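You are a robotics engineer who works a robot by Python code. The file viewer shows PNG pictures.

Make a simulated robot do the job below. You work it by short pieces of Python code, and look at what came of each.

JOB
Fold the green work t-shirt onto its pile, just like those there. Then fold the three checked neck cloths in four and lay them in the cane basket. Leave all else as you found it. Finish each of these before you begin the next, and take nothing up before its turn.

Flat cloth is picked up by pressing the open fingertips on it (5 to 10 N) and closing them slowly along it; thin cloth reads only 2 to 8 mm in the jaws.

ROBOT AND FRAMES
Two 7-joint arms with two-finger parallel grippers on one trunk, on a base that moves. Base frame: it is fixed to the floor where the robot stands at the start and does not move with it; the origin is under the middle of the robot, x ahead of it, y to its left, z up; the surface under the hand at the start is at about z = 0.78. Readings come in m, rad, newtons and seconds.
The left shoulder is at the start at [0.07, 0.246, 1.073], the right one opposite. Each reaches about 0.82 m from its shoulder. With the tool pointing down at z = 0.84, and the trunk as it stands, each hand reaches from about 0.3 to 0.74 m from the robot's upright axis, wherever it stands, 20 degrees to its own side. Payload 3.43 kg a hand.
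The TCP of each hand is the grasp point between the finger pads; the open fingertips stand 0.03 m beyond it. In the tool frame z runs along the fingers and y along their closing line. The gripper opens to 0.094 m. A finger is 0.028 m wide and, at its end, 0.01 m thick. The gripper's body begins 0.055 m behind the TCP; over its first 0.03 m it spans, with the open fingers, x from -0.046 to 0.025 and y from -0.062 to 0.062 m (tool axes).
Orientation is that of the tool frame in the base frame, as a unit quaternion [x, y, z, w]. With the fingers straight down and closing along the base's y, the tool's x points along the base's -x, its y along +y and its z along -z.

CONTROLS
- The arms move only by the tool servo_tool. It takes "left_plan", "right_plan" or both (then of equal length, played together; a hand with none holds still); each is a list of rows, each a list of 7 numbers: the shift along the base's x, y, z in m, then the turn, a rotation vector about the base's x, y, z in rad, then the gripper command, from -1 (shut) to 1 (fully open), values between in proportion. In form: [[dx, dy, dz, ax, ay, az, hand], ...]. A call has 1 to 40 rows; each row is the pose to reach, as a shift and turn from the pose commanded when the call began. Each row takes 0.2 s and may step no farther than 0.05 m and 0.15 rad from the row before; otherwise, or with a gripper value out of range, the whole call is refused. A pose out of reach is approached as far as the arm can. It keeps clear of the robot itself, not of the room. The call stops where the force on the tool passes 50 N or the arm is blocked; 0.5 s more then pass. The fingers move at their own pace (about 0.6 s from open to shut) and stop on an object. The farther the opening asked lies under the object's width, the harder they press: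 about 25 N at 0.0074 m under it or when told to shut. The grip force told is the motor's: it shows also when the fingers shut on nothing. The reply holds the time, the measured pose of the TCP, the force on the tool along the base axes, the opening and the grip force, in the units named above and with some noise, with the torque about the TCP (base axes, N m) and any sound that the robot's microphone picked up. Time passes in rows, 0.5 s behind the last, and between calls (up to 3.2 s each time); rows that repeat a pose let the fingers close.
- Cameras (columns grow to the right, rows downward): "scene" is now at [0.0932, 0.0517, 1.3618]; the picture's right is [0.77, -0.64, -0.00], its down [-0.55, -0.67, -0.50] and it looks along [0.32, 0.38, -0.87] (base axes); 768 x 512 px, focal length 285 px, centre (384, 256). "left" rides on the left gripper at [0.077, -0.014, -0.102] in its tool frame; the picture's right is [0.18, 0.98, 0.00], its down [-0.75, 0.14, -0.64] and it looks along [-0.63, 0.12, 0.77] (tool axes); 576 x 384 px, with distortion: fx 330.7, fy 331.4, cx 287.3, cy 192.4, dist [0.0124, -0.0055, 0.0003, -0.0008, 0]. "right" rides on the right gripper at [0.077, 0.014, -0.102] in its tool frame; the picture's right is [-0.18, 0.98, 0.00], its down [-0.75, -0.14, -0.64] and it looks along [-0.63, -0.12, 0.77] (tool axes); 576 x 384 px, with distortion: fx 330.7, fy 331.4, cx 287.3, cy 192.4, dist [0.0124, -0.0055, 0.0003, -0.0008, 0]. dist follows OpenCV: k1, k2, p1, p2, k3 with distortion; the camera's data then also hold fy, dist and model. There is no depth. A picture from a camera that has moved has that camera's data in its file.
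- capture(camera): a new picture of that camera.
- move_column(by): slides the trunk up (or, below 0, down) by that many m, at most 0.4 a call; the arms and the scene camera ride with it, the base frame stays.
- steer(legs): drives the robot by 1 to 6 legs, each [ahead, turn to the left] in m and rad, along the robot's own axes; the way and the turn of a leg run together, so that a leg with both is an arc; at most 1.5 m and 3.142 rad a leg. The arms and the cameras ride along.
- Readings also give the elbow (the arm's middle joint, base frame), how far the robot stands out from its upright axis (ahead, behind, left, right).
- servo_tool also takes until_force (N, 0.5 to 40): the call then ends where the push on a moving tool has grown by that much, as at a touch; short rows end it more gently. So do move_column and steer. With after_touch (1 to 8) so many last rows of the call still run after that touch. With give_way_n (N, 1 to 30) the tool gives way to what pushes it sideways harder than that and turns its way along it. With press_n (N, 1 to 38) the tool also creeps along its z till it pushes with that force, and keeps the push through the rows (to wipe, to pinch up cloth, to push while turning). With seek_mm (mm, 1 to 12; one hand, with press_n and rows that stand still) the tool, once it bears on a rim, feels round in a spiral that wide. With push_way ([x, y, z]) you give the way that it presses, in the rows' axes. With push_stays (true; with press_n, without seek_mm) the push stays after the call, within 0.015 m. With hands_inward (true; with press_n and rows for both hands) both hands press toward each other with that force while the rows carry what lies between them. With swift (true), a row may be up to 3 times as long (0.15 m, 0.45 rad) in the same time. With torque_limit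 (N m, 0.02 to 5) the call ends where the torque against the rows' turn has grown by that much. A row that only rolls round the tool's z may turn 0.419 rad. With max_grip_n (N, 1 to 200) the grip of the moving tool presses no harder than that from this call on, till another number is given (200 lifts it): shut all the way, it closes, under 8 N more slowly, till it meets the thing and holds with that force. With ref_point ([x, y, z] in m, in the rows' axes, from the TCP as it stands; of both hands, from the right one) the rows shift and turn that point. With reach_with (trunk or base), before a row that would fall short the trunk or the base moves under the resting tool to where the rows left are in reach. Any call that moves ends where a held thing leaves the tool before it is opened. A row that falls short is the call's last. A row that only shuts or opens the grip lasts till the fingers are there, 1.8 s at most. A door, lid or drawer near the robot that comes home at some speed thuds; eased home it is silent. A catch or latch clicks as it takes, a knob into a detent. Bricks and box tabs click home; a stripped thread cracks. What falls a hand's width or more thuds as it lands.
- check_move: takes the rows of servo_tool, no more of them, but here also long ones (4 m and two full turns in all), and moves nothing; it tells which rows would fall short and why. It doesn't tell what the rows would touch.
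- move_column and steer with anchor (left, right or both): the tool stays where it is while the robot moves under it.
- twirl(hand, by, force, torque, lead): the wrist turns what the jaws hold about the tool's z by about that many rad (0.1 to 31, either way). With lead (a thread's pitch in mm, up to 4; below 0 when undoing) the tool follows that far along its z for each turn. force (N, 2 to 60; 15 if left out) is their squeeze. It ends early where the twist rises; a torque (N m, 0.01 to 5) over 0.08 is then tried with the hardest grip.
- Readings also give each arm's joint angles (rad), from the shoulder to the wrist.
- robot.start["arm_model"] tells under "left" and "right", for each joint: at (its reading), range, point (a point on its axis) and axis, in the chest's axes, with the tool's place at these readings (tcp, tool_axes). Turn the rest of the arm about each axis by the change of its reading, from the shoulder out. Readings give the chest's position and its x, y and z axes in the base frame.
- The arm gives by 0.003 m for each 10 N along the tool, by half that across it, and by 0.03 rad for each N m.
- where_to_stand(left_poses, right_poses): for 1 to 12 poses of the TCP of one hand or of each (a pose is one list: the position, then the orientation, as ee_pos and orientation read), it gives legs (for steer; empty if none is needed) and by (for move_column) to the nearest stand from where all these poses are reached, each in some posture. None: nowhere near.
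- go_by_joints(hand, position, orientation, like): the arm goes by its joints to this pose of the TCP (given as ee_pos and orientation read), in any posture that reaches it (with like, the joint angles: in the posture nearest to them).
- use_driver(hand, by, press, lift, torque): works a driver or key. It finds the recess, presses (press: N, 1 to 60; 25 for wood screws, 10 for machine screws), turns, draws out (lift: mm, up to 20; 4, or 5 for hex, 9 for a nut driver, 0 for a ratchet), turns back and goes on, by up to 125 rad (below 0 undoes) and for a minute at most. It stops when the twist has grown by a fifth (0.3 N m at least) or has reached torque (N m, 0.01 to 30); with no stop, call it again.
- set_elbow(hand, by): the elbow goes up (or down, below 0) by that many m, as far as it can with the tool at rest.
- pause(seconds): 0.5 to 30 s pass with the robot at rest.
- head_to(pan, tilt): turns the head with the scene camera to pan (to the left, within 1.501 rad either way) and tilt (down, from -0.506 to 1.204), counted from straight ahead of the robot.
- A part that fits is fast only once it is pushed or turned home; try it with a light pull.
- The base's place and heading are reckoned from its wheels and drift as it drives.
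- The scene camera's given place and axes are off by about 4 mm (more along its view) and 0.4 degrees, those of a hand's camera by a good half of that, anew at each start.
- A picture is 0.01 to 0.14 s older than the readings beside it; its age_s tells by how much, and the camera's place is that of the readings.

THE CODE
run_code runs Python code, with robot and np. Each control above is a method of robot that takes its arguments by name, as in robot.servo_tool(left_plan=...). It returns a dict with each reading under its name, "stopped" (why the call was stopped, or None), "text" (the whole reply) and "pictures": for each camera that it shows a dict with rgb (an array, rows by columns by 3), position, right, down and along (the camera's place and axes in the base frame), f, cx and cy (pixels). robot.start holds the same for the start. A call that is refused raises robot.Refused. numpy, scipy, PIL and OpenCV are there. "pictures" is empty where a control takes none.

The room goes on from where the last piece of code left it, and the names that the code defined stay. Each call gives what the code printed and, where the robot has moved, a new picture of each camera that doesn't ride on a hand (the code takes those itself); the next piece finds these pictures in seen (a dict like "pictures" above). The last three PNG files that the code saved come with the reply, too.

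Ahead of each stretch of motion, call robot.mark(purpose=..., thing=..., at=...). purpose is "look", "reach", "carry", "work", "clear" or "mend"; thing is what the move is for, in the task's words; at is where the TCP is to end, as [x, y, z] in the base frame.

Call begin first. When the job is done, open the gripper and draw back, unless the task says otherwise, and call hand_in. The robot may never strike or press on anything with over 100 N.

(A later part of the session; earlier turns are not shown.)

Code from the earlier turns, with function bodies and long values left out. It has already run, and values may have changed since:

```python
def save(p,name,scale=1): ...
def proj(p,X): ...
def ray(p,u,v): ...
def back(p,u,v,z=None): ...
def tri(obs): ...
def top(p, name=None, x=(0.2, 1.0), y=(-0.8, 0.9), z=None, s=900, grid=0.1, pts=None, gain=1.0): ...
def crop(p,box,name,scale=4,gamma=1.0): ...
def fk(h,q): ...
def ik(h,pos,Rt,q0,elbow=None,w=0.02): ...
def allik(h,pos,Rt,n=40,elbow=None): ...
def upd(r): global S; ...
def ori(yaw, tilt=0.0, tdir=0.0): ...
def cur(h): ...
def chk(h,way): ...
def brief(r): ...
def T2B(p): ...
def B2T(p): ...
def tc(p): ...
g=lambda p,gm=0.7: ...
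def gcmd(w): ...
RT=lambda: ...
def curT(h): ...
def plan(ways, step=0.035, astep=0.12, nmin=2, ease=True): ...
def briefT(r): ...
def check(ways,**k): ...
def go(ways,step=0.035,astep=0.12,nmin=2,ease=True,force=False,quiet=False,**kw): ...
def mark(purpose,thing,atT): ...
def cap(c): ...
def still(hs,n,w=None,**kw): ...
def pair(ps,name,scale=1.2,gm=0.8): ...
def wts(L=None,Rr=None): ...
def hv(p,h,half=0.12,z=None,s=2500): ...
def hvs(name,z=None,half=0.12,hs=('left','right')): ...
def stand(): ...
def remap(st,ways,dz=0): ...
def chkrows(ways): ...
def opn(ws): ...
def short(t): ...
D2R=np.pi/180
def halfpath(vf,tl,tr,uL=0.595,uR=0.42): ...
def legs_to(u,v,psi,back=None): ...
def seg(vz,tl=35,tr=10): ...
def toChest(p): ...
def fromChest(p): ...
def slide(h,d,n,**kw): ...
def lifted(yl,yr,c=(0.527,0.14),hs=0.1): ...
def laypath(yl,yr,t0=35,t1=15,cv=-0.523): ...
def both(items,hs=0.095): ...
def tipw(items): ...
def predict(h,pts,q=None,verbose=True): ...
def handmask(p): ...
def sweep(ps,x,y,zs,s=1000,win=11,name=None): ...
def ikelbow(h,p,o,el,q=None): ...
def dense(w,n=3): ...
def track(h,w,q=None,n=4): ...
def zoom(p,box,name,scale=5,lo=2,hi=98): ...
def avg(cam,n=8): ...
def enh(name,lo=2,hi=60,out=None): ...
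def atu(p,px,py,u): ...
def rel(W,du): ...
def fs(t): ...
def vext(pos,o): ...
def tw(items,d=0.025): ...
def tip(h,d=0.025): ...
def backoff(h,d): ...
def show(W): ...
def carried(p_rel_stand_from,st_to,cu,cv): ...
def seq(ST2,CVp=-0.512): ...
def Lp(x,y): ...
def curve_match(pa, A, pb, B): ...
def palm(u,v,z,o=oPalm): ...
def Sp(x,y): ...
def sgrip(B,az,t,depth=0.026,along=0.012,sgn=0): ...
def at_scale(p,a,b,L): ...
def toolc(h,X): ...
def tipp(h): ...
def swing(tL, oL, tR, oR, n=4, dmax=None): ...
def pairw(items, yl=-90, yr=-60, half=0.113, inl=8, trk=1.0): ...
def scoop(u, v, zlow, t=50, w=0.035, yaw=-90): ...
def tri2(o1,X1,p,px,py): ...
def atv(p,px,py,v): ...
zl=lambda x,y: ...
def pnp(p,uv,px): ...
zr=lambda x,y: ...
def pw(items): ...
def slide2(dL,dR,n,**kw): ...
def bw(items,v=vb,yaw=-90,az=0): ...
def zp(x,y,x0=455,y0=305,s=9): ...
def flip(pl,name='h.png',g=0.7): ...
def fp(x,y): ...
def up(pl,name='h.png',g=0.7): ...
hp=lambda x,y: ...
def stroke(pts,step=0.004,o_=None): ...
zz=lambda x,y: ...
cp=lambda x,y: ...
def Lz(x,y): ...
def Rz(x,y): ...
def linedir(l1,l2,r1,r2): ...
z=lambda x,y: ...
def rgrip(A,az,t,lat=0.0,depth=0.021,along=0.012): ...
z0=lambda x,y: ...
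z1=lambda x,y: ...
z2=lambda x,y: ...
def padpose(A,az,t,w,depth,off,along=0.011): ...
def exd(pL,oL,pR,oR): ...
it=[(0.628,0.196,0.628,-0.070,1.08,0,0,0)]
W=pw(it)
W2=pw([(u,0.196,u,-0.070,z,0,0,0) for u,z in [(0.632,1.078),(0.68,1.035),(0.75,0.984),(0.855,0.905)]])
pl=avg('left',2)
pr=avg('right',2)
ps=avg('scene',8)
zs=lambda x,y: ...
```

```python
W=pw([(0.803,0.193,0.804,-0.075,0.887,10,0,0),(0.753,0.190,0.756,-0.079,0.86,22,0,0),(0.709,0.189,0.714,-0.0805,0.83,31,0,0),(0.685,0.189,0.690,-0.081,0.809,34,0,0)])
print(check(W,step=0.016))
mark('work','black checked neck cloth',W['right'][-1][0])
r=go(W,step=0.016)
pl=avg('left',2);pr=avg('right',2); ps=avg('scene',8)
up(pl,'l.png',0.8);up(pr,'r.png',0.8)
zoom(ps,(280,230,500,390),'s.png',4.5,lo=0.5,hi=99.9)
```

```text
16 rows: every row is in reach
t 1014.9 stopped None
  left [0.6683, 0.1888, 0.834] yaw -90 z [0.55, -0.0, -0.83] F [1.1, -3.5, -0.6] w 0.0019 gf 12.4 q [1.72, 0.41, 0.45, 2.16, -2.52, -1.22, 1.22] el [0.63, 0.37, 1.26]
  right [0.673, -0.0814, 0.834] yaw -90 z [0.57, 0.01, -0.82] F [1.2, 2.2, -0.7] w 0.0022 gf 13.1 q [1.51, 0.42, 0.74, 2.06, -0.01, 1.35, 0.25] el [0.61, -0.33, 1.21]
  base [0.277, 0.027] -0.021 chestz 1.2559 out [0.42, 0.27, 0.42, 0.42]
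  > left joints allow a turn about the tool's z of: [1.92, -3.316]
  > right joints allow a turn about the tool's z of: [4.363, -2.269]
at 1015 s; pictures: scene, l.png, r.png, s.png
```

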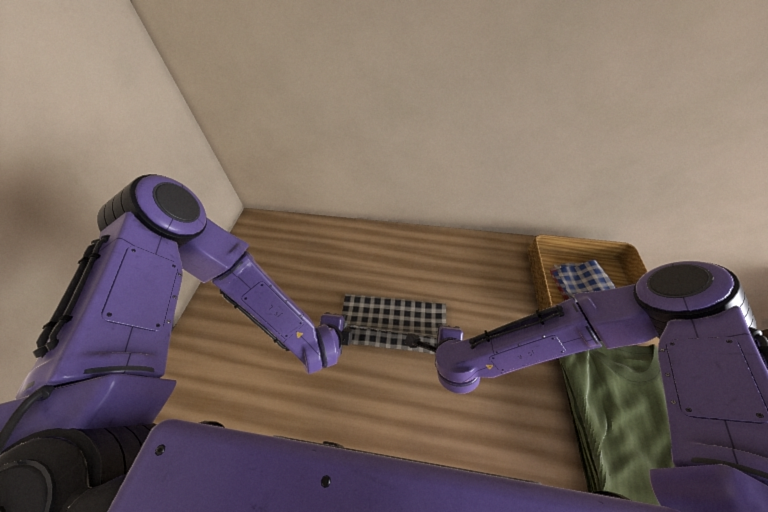

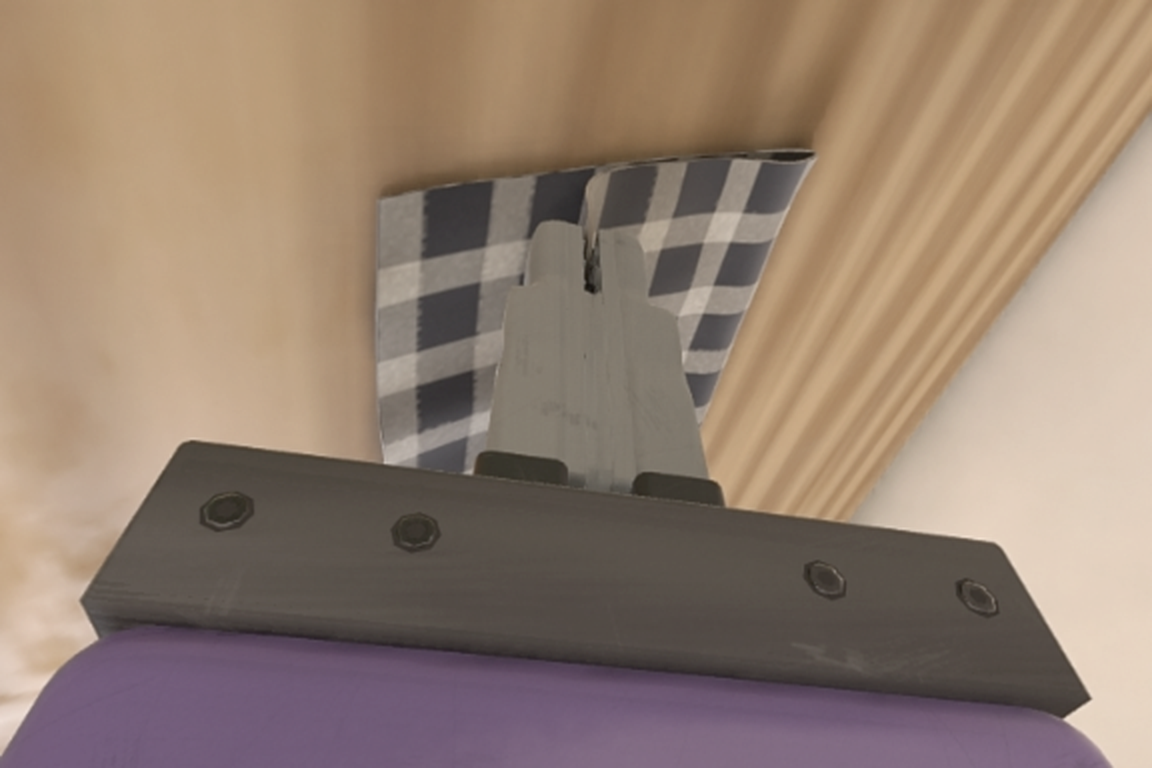

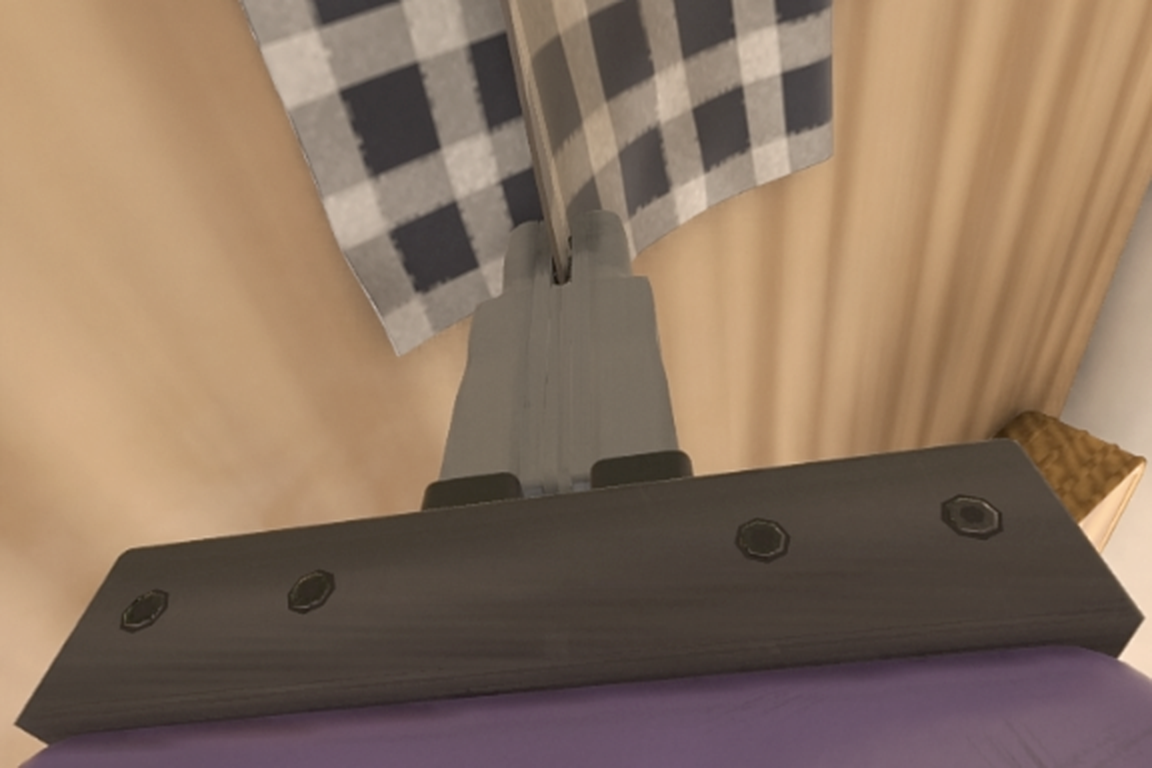

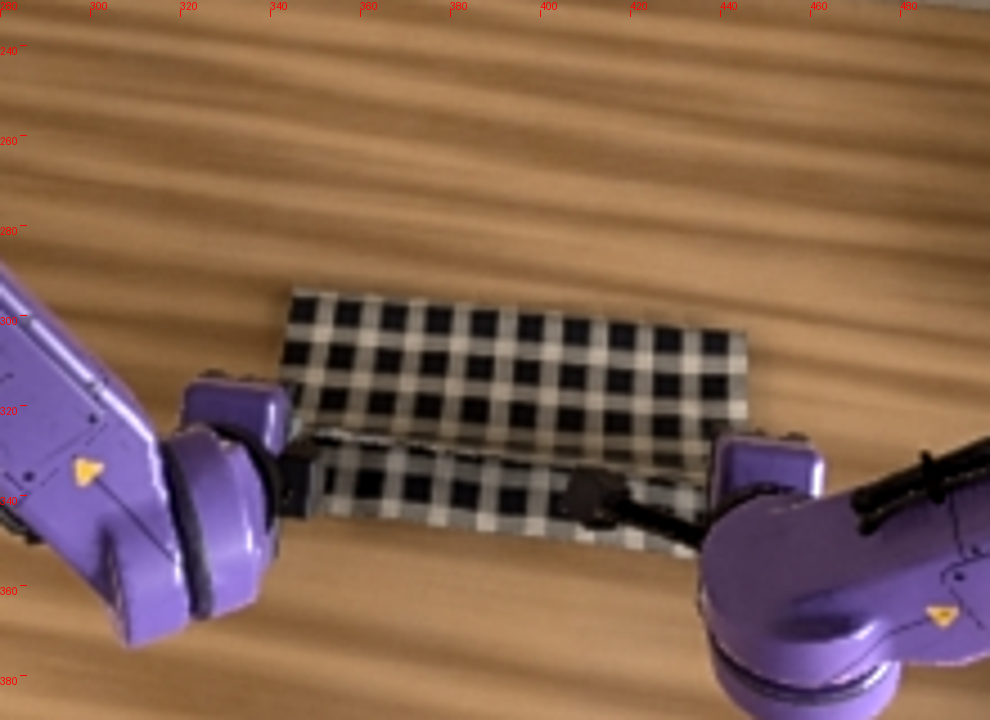

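```python
cl=back(pl,*hp(379,197),0.782);cr=back(pr,*hp(399,356),0.782)
print(cl,cr,np.linalg.norm(cl-cr))
print('fold L',back(pl,*hp(815,152),0.784),'fold R',back(pr,*hp(832,157),0.785))
print('top edge L',[back(pl,*hp(*q),z) for q,z in [((655,163),0.788),((720,159),0.786)]],'bottom edge L',back(pl,*hp(590,167),0.782))
for q in [(590,290),(588,275)]:
    d_=ray(pl,*hp(*q));p_,o_=curT('left');c_=o_.inv().apply(np.asarray(pl['position'])-p_);dd=o_.inv().apply(d_);print('L',c_+dd*(0.013-c_[0])/dd[0])
d_=ray(pr,*hp(563,282));p_,o_=curT('right');c_=o_.inv().apply(np.asarray(pr['position'])-p_);dd=o_.inv().apply(d_);print('R',c_+dd*(0.012-c_[0])/dd[0])
```

```text
[0.649 0.199 0.782] [ 0.652 -0.096  0.782] 0.29508973965846125
fold L [0.793 0.202 0.784] fold R [ 0.809 -0.102  0.785]
top edge L [array([0.72 , 0.205, 0.788]), array([0.747, 0.204, 0.786])] bottom edge L [0.704 0.202 0.782]
L [0.013 0.    0.005]
L [ 0.013 -0.     0.01 ]
R [0.012 0.001 0.009]
at 1015 s; pictures: none, as the robot has not moved
```

```python
W=pw([(0.672,0.1855,0.675,-0.083,0.797,36,0,0)])
mark('work','black checked neck cloth',W['right'][-1][0])
r=go(W,step=0.008,quiet=True)
briefT(r)
mark('clear','black checked neck cloth',(0.66,-0.083,0.9))
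opn({'left':0.015,'right':0.015})
W=pw([(0.651,0.1855,0.654,-0.083,0.826,33,0,0,0.015),(0.645,0.195,0.648,-0.078,0.86,24,0,0,0.02)])
W['left']+=[((0.68,0.283,0.95),ori(-90*D2R,18*D2R,-90*D2R),0.02)]
W['right']+=[((0.665,-0.03,0.94),ori(-55*D2R,8*D2R,0),0.04)]
print(check(W,step=0.02))
r=go(W,step=0.02)
pl=avg('left',2);pr=avg('right',2); ps=avg('scene',8)
up(pl,'l.png',0.8);up(pr,'r.png',0.8)
zoom(ps,(300,260,480,380),'s.png',5.5,lo=0.5,hi=99.9)
```

```text
t 1016.2 stopped None
  left [0.6547, 0.1853, 0.8215] yaw -90 z [0.59, 0.0, -0.81] F [0.9, -3.2, -0.3] w 0.0019 gf 12.7 q [1.63, 0.39, 0.46, 2.15, -2.54, -1.34, 1.3] el [0.63, 0.36, 1.24]
  right [0.6579, -0.083, 0.8211] yaw -90 z [0.58, 0.0, -0.81] F [0.8, 1.4, -0.8] w 0.0022 gf 13.4 q [1.47, 0.39, 0.7, 2.06, -0.1, 1.41, 0.3] el [0.61, -0.32, 1.2]
  base [0.277, 0.027] -0.021 chestz 1.2559 out [0.42, 0.27, 0.42, 0.41]
  > left joints allow a turn about the tool's z of: [1.92, -2.967]
  > right joints allow a turn about the tool's z of: [4.189, -2.269]
12 rows: every row is in reach
t 1019.9 stopped None
  left [0.6798, 0.283, 0.9513] yaw -90 z [0.0, -0.31, -0.95] F [-1.0, -1.1, 0.0] w 0.0211 gf 0.1 q [2.37, 0.01, -0.23, 2.13, -2.28, 0.64, 0.29] el [0.57, 0.28, 1.44]
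  right [0.6645, -0.0301, 0.94] yaw -56 z [0.14, 0.0, -0.99] F [0.2, 0.3, -0.1] w 0.0392 gf 0.1 q [1.84, 0.37, 0.93, 2.06, 1.06, 1.17, -0.81] el [0.61, -0.31, 1.31]
  base [0.277, 0.027] -0.021 chestz 1.2562 out [0.45, 0.27, 0.4, 0.4]
  > left joints allow a turn about the tool's z of: [3.84, -1.571]
  > right joints allow a turn about the tool's z of: [5.934, -2.269]
at 1020 s; pictures: scene, l.png, r.png, s.png
```

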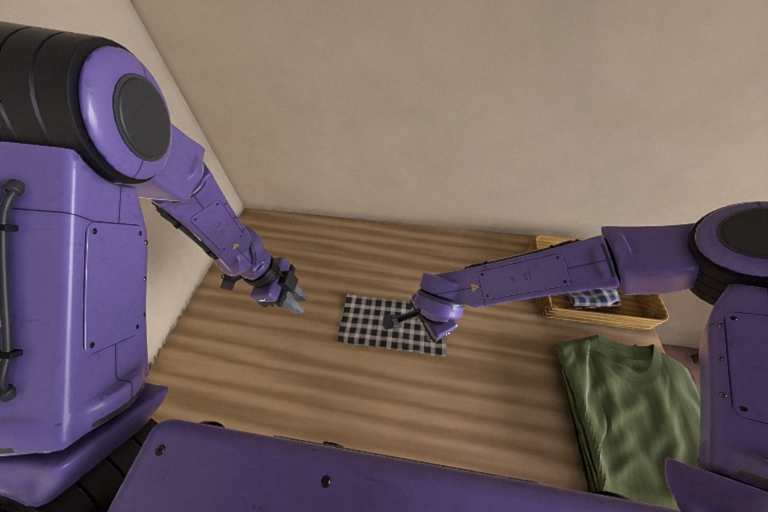

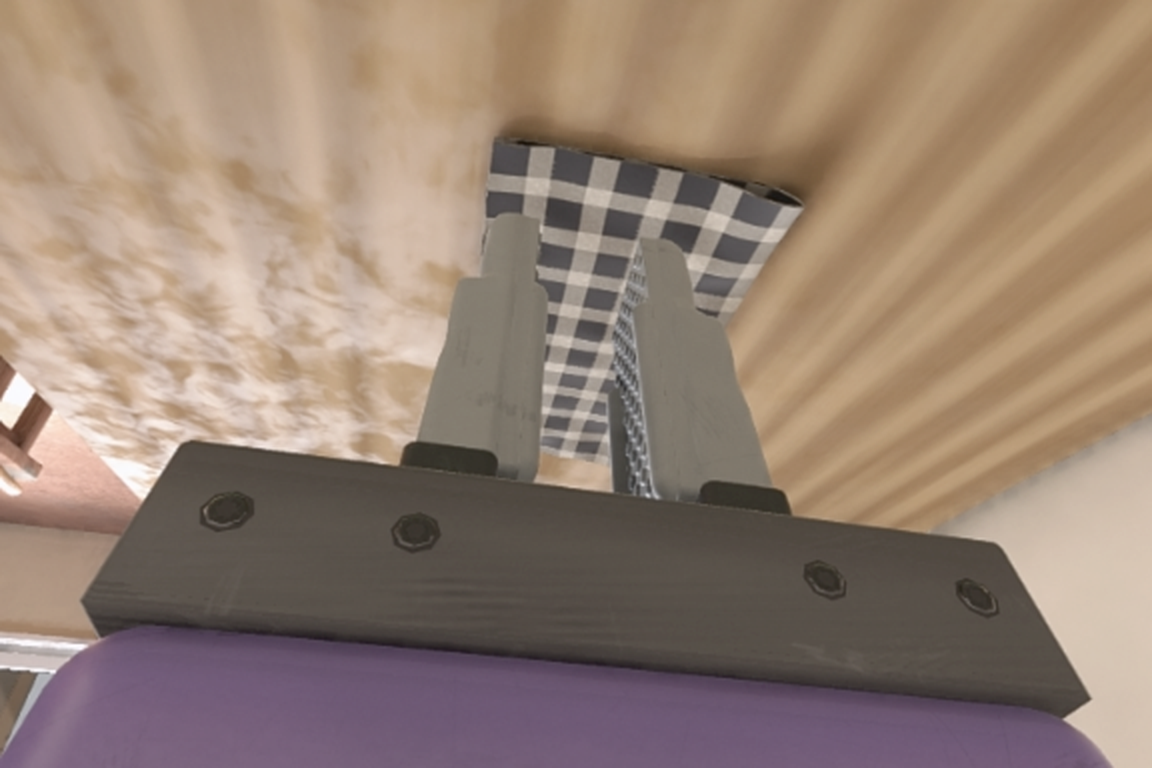

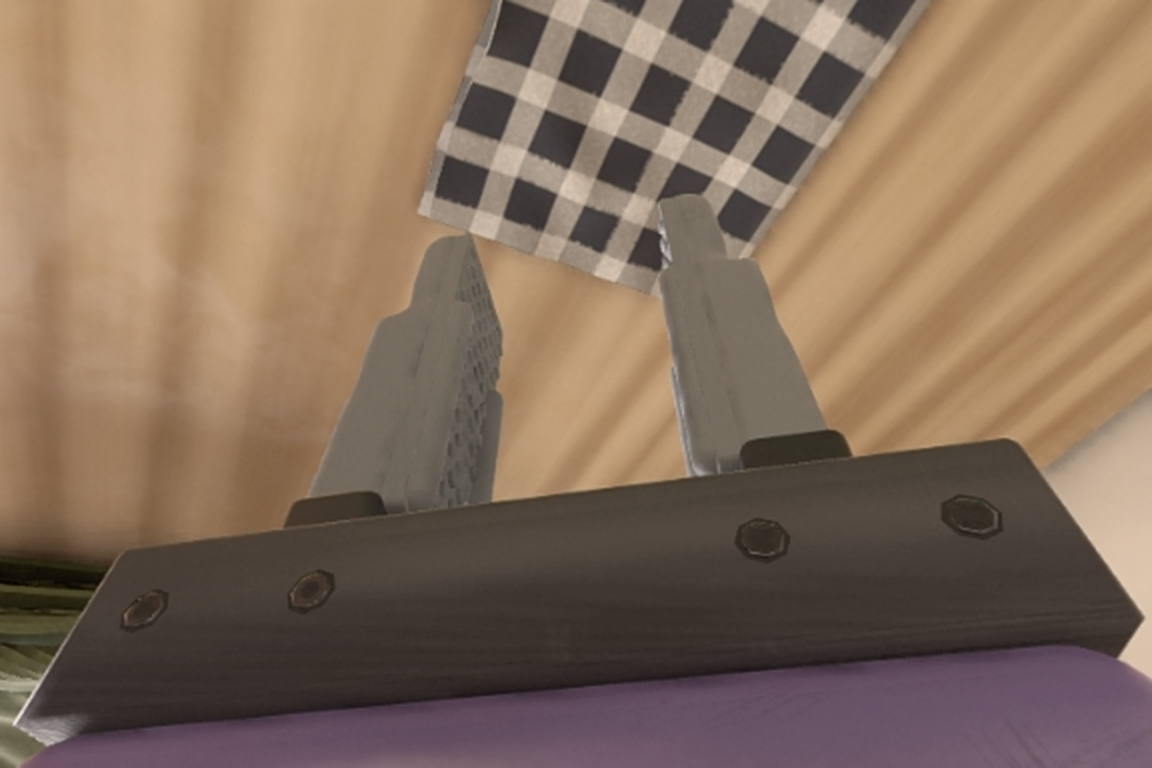

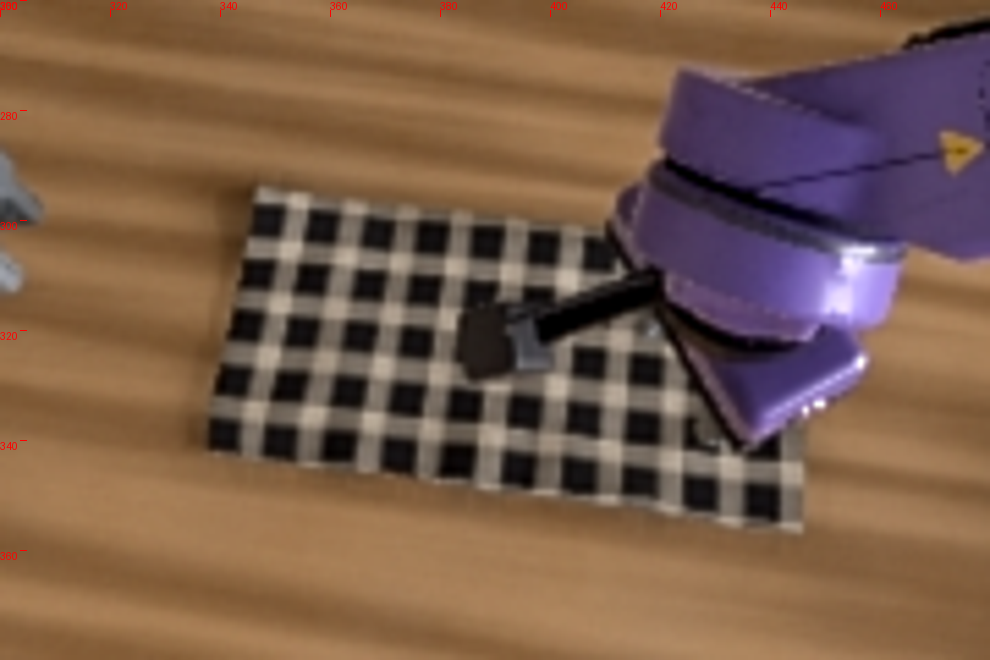

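```python
NL=back(pl,*hp(494,138),0.783);FL=back(pl,*hp(803,205),0.786);NR=back(pr,*hp(419,213),0.783)
print(NL,FL,NR)
print('right end',back(pr,*hp(655,294),0.783),'far edge',back(pr,*hp(750,257),0.786),back(pr,*hp(928,2),0.786),'near edge',back(pr,*hp(492,2),0.783))
print('left cam right end',back(pl,*hp(545,453),0.783),back(pl,*hp(606,462),0.783), 'far edge',back(pl,*hp(727,325),0.786))
zs=lambda x,y:zp(x,y,300,260,5.5)
print('scene',[back(ps,*zs(*q),0.783) for q in [(205,450),(257,186),(803,532),(605,228)]])
```

```text
[0.65  0.198 0.783] [0.793 0.196 0.786] [ 0.646 -0.095  0.783]
right end [ 0.762 -0.098  0.783] far edge [ 0.793 -0.064  0.786] [0.793 0.05  0.786] near edge [ 0.648 -0.011  0.783]
left cam right end [ 0.714 -0.094  0.783] [ 0.765 -0.096  0.783] far edge [0.792 0.104 0.786]
scene [array([0.643, 0.197, 0.783]), array([0.791, 0.202, 0.783]), array([ 0.642, -0.096,  0.783]), array([0.79 , 0.011, 0.783])]
at 1020 s; pictures: none, as the robot has not moved
```

```python
C=np.array([0.7205,0.0505,0.816]);oc=ori(-1*D2R)
W={'right':[((0.705,0.03,0.885),ori(-18*D2R,3*D2R,0),0.05),((C[0],C[1],0.838),oc,0.054),(C,oc,0.054)]}
print(check(W,step=0.022))
mark('reach','black checked neck cloth',C)
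r=go(W,step=0.022,quiet=True)
mark('work','black checked neck cloth',C)
r=still(['right'],4,press_n=8)
r=still(['right'],6,w=0.024,press_n=8)
pl=avg('left',2);pr=avg('right',2); ps=avg('scene',8)
up(pl,'l.png',0.8);up(pr,'r.png',0.8)
zoom(ps,(300,260,480,380),'s.png',5.5,lo=0.5,hi=99.9)
```

```text
11 rows: every row is in reach
t 1024.4 stopped None
  left [0.6787, 0.2831, 0.9508] yaw -90 z [0.0, -0.31, -0.95] F [-0.8, -0.1, 0.7] w 0.0211 gf 0.1 q [2.37, 0.01, -0.23, 2.13, -2.28, 0.63, 0.29] el [0.57, 0.28, 1.44]
  right [0.7206, 0.0509, 0.812] yaw -1 z [0.01, -0.0, -1.0] F [-0.4, -0.3, 10.4] w 0.0522 gf 1.0 q [1.48, -0.03, 0.89, 1.31, 1.37, 1.04, -2.08] el [0.63, -0.2, 1.2]
  base [0.277, 0.027] -0.021 chestz 1.2562 out [0.5, 0.27, 0.4, 0.31]
  > right joints allow a turn about the tool's z of: [6.109, -0.873]
t 1026.5 stopped None
  left [0.6789, 0.2832, 0.9509] yaw -90 z [0.0, -0.31, -0.95] F [-0.7, -0.1, 0.3] w 0.0211 gf 0.1 q [2.37, 0.01, -0.23, 2.13, -2.28, 0.63, 0.29] el [0.57, 0.28, 1.44]
  right [0.7208, 0.0511, 0.8121] yaw -1 z [0.0, -0.0, -1.0] F [0.2, -0.6, 7.8] w 0.0241 gf 1.6 q [1.48, -0.02, 0.89, 1.32, 1.37, 1.04, -2.08] el [0.63, -0.2, 1.2]
  base [0.277, 0.027] -0.021 chestz 1.2562 out [0.5, 0.27, 0.4, 0.31]
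  > right joints allow a turn about the tool's z of: [6.109, -0.873]
at 1027 s; pictures: scene, l.png, r.png, s.png
```

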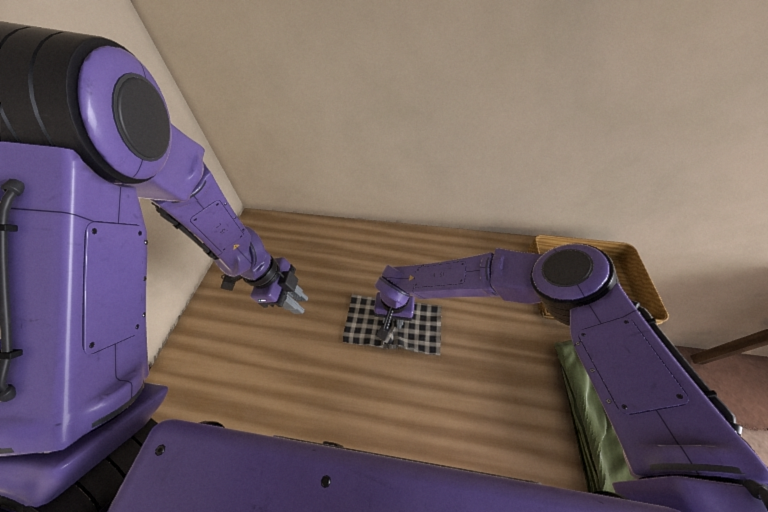

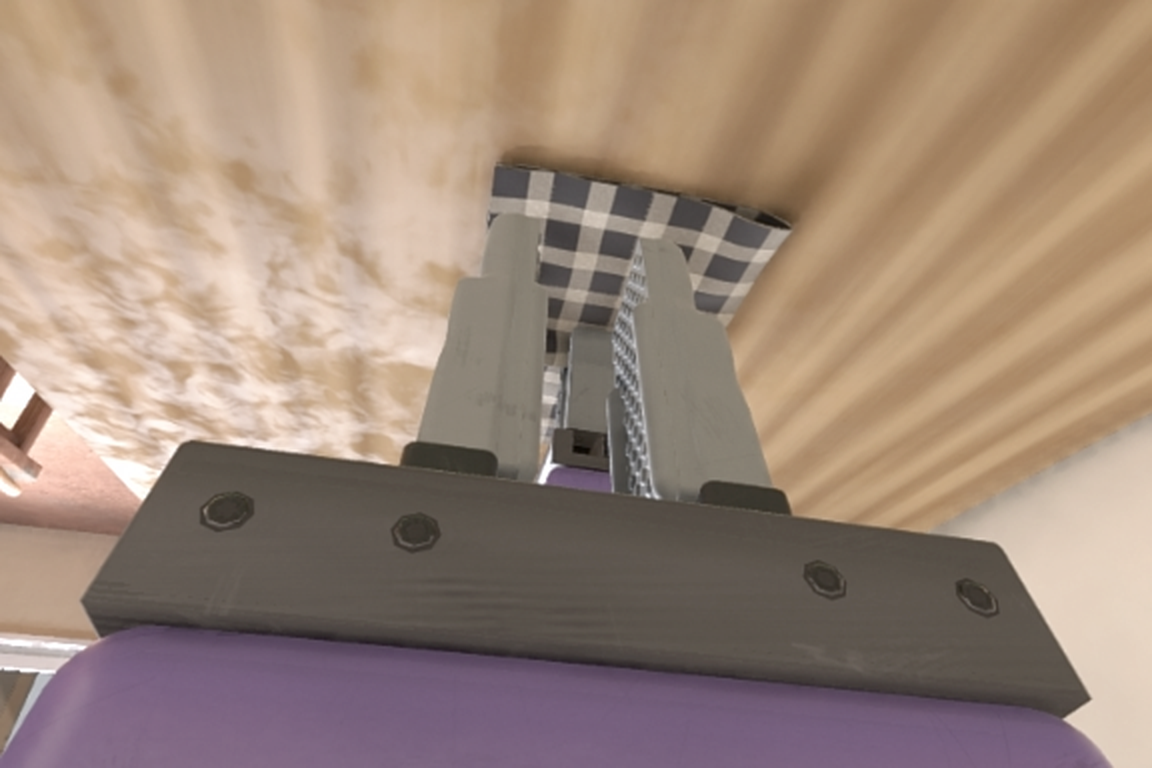

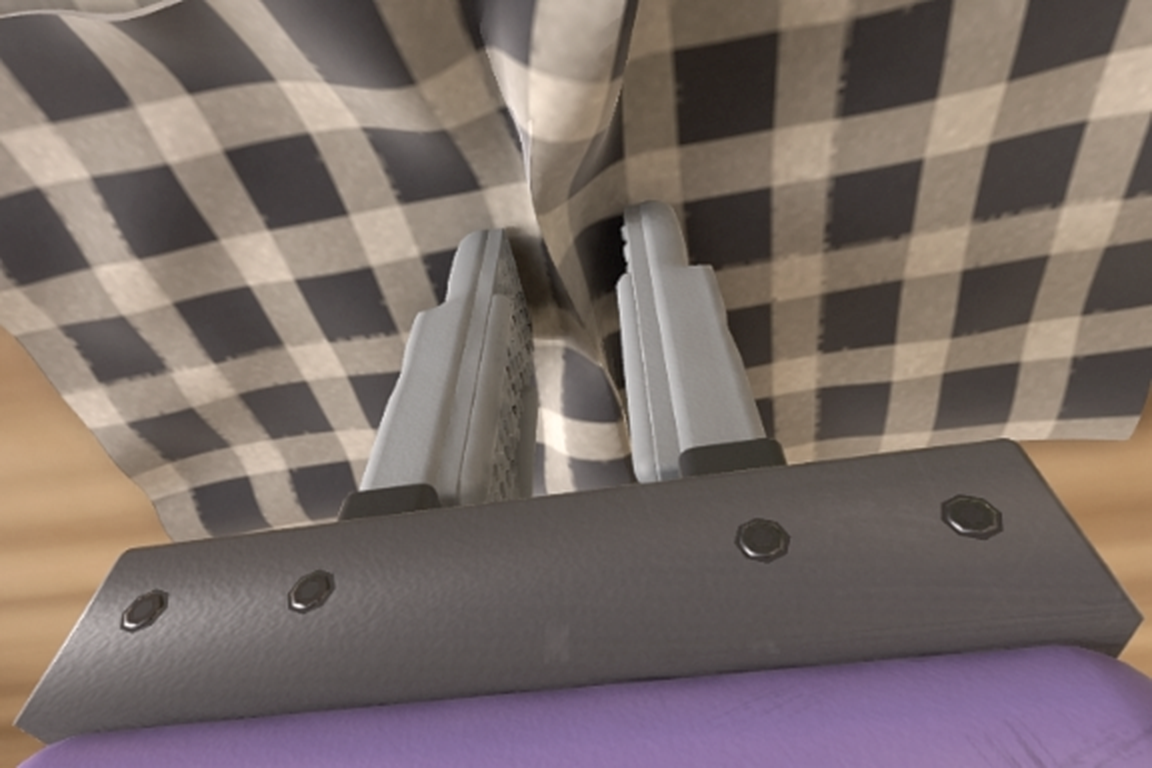

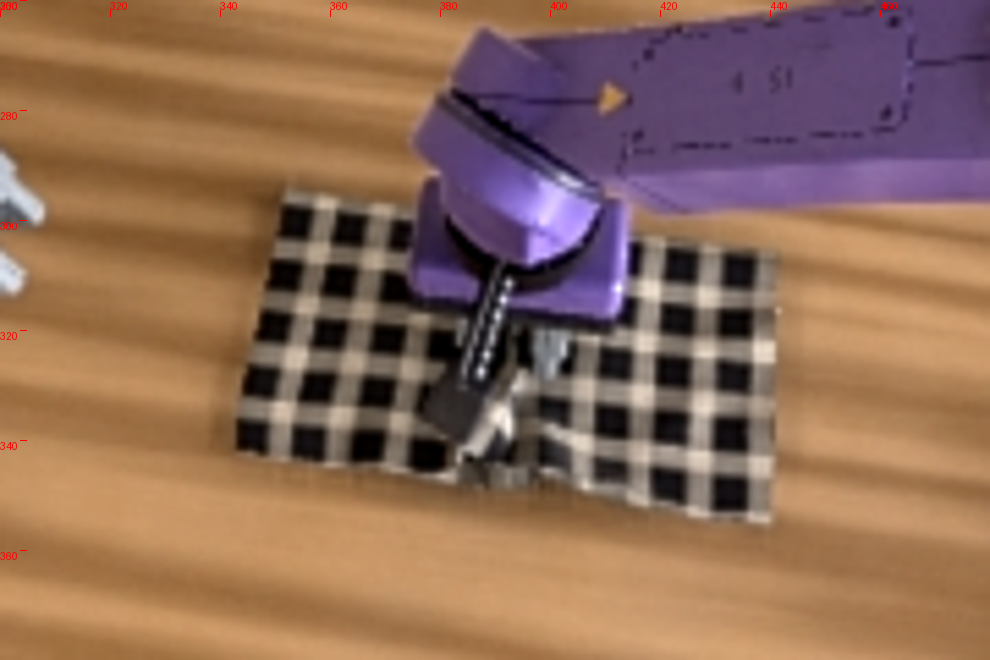

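```python
mark('work','black checked neck cloth',(C[0],C[1],0.828))
r=go({'right':[((C[0],C[1],0.823),oc,0.024),((C[0],C[1],0.828),oc,0.07)]},step=0.006,nmin=3)
pl=avg('left',2);pr=avg('right',2); ps=avg('scene',8)
up(pl,'l.png',0.8);up(pr,'r.png',0.8)
zoom(ps,(300,260,480,380),'s.png',5.5,lo=0.5,hi=99.9)
```

```text
t 1027.9 stopped None
  left [0.6795, 0.2833, 0.9507] yaw -90 z [0.0, -0.31, -0.95] F [-1.1, -0.2, 0.8] w 0.0211 gf 0.0 q [2.37, 0.01, -0.23, 2.13, -2.28, 0.63, 0.29] el [0.57, 0.28, 1.44]
  right [0.7208, 0.0504, 0.8247] yaw -1 z [-0.0, 0.0, -1.0] F [0.2, 0.5, -0.5] w 0.0703 gf 0.2 q [1.51, -0.01, 0.9, 1.35, 1.38, 1.06, -2.08] el [0.63, -0.2, 1.21]
  base [0.277, 0.027] -0.021 chestz 1.2562 out [0.5, 0.27, 0.4, 0.31]
  > right joints allow a turn about the tool's z of: [6.109, -0.873]
at 1028 s; pictures: scene, l.png, r.png, s.png
```

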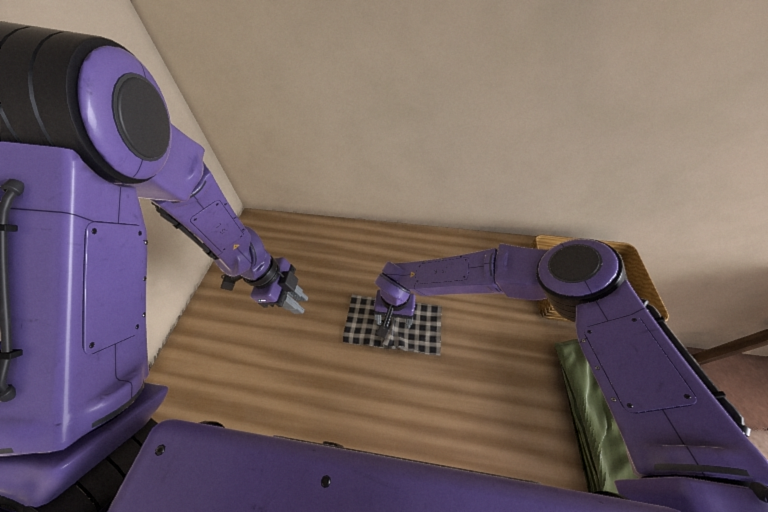

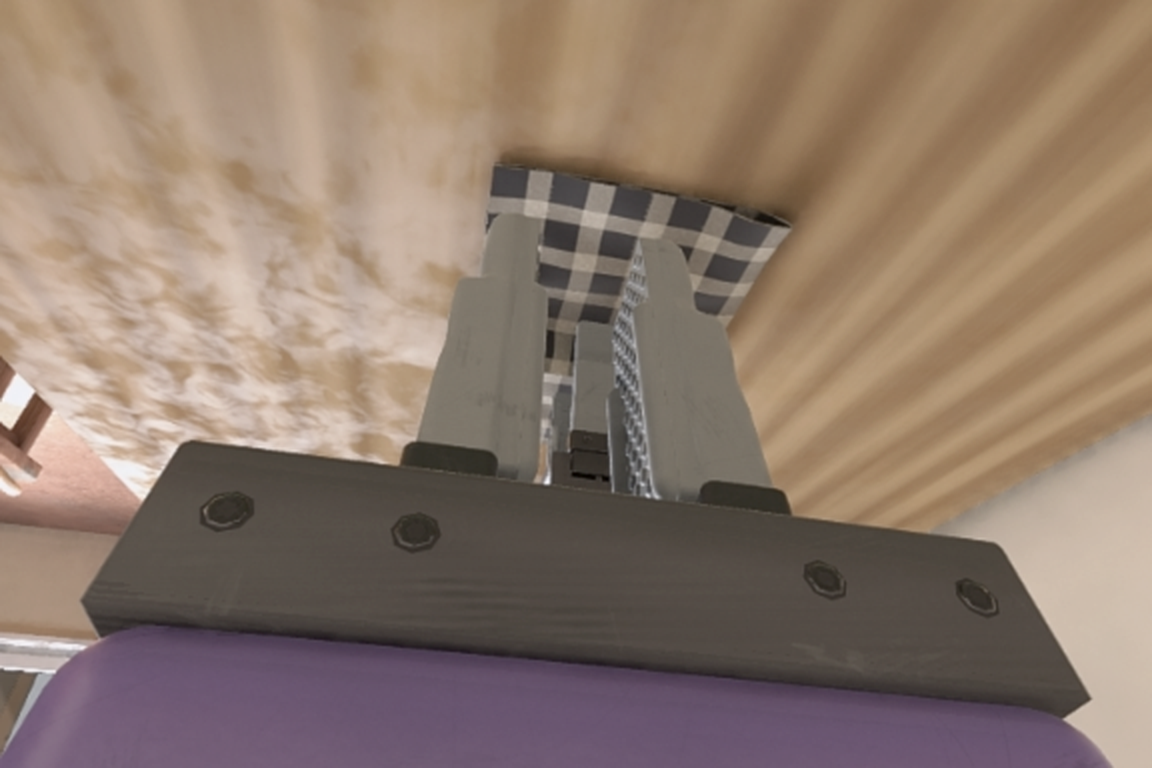

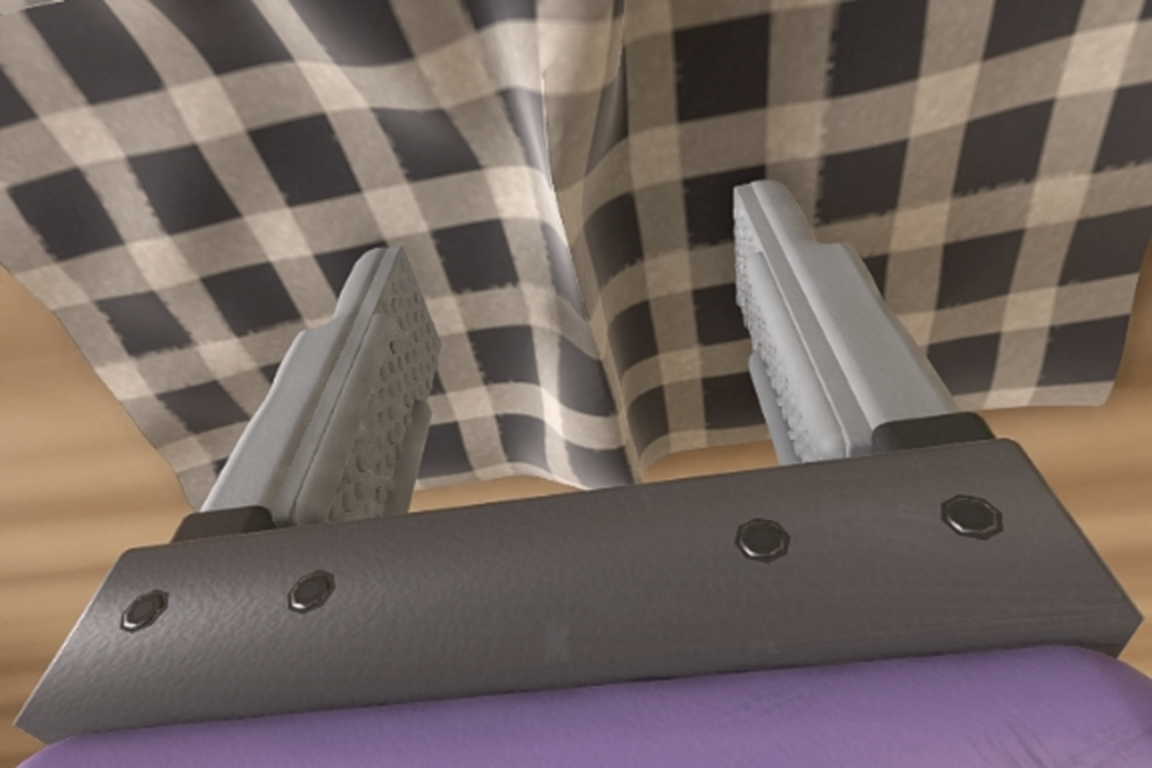

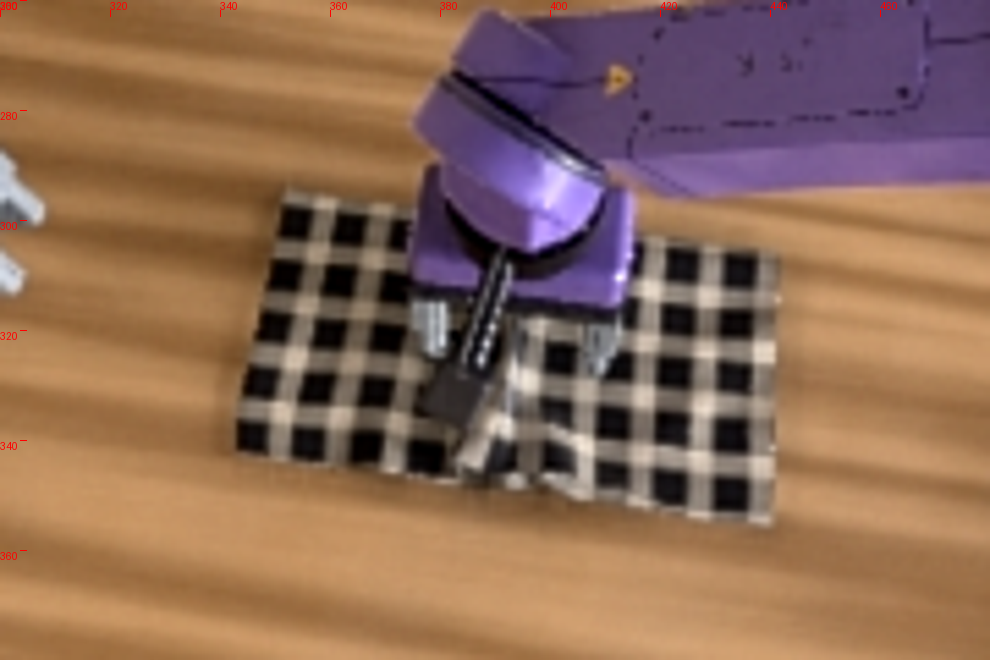

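```python
NL=back(pl,*hp(493,163),0.783);FL=back(pl,*hp(792,227),0.786)
print(NL,FL)
print('right cam: FL',back(pr,*hp(1105,405),0.786),'L end',back(pr,*hp(1150,240),0.783),'R end',back(pr,*hp(0,270),0.783),back(pr,*hp(130,418),0.783),back(pr,*hp(190,508),0.785))
print('scene',[back(ps,*zs(*q),0.783) for q in [(234,452),(286,189),(773,524),(780,254)]])
```

```text
[0.65  0.186 0.783] [0.794 0.183 0.786]
right cam: FL [0.798 0.189 0.786] L end [0.747 0.187 0.783] R end [ 0.699 -0.09   0.783] [ 0.749 -0.089  0.783] [ 0.788 -0.093  0.785]
scene [array([0.644, 0.183, 0.783]), array([0.791, 0.186, 0.783]), array([ 0.644, -0.081,  0.783]), array([ 0.787, -0.083,  0.783])]
at 1028 s; pictures: none, as the robot has not moved
```

```python
mark('work','black checked neck cloth',C)
r=go({'right':[(C,oc,0.07)]},step=0.008,quiet=True)
r=still(['right'],4,press_n=8)
r=still(['right'],9,w=0.0,press_n=8,max_grip_n=14)
pr=avg('right',2); ps=avg('scene',8)
up(pr,'r.png',0.8)
zoom(ps,(300,260,480,380),'s.png',5.5,lo=0.5,hi=99.9)
```

```text
t 1030.1 stopped None
  left [0.6787, 0.283, 0.9511] yaw -90 z [0.0, -0.3, -0.95] F [-1.1, -0.2, 0.7] w 0.0211 gf 0.2 q [2.37, 0.01, -0.23, 2.13, -2.28, 0.63, 0.29] el [0.57, 0.28, 1.44]
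  right [0.7206, 0.0502, 0.812] yaw -1 z [-0.0, 0.0, -1.0] F [0.1, -1.1, 9.6] w 0.0699 gf 0.1 q [1.47, -0.02, 0.89, 1.31, 1.38, 1.05, -2.09] el [0.63, -0.2, 1.2]
  base [0.277, 0.027] -0.021 chestz 1.2564 out [0.5, 0.27, 0.4, 0.31]
  > right joints allow a turn about the tool's z of: [5.934, -0.873]
t 1035.2 stopped None
  left [0.6785, 0.2834, 0.951] yaw -90 z [0.0, -0.3, -0.95] F [-1.1, -0.3, 0.6] w 0.0211 gf 0.0 q [2.37, 0.01, -0.23, 2.13, -2.28, 0.63, 0.29] el [0.57, 0.28, 1.44]
  right [0.7204, 0.0514, 0.813] yaw -1 z [0.01, -0.0, -1.0] F [-0.1, 1.1, 9.6] w 0.0085 gf 12.7 q [1.48, -0.02, 0.89, 1.32, 1.37, 1.04, -2.07] el [0.63, -0.2, 1.2]
  base [0.277, 0.027] -0.021 chestz 1.2563 out [0.5, 0.27, 0.4, 0.31]
  > right joints allow a turn about the tool's z of: [5.934, -0.873]
at 1035 s; pictures: scene, r.png, s.png
```

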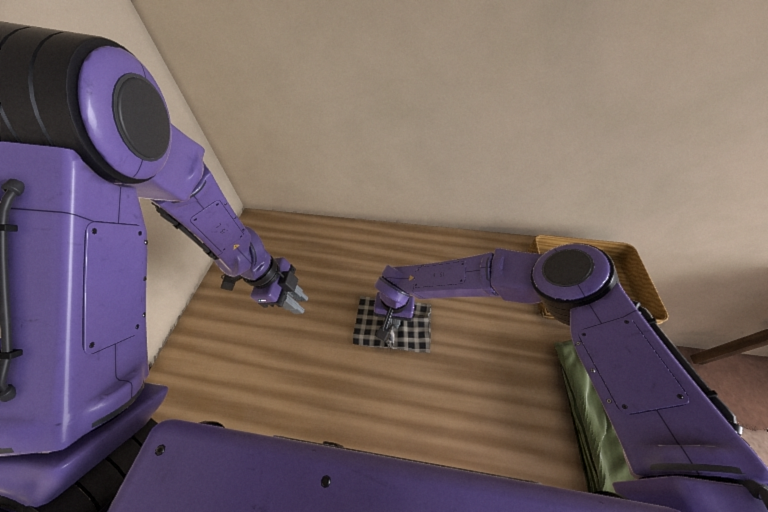

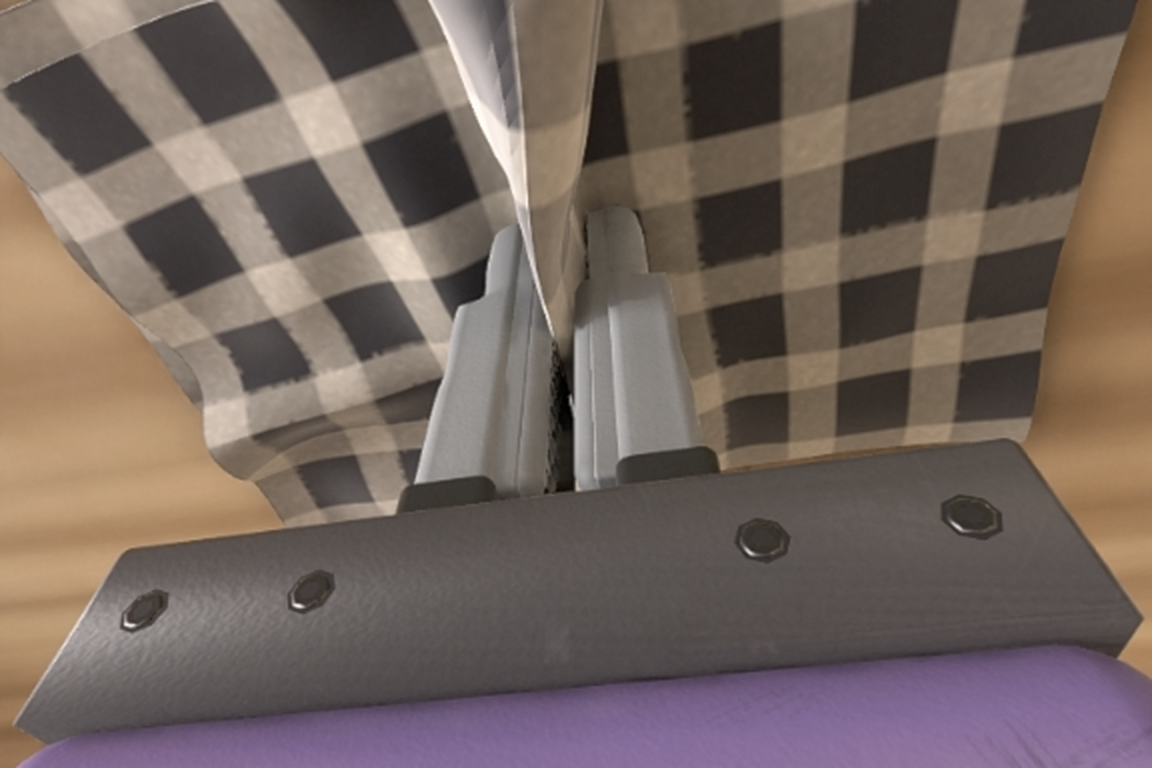

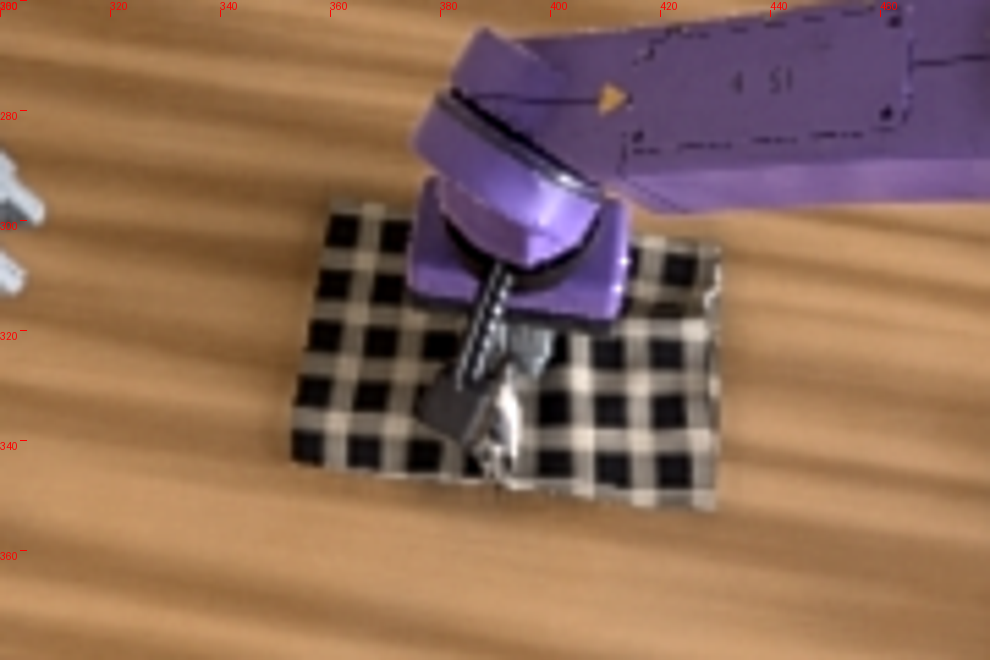

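```python
mark('carry','black checked neck cloth',(C[0],C[1],1.0))
r=go({'right':[((C[0],C[1],0.86),oc,None),((C[0]+0.003,C[1]-0.005,0.93),oc,None),((C[0]+0.012,C[1]-0.02,0.99),ori(-4*D2R),None)]},step=0.014)
pl=avg('left',2);pr=avg('right',2); ps=avg('scene',8)
flip(pl,'l.png',0.8);up(pr,'r.png',0.8)
zoom(ps,(320,250,480,370),'s.png',6,lo=0.5,hi=99.9)
```

```text
t 1038.7 stopped None
  left [0.6794, 0.2832, 0.9506] yaw -90 z [0.0, -0.31, -0.95] F [-1.0, -1.1, 0.4] w 0.0211 gf 0.2 q [2.37, 0.01, -0.23, 2.13, -2.28, 0.63, 0.29] el [0.57, 0.28, 1.44]
  right [0.7328, 0.0293, 0.9864] yaw -4 z [-0.0, 0.0, -1.0] F [0.1, -0.0, 0.0] w 0.0078 gf 19.0 q [1.86, 0.18, 1.04, 1.64, 1.5, 1.29, -2.14] el [0.62, -0.25, 1.32]
  base [0.277, 0.027] -0.021 chestz 1.2562 out [0.52, 0.27, 0.4, 0.34]
  > right joints allow a turn about the tool's z of: [5.236, -0.698]
at 1039 s; pictures: scene, l.png, r.png, s.png
```

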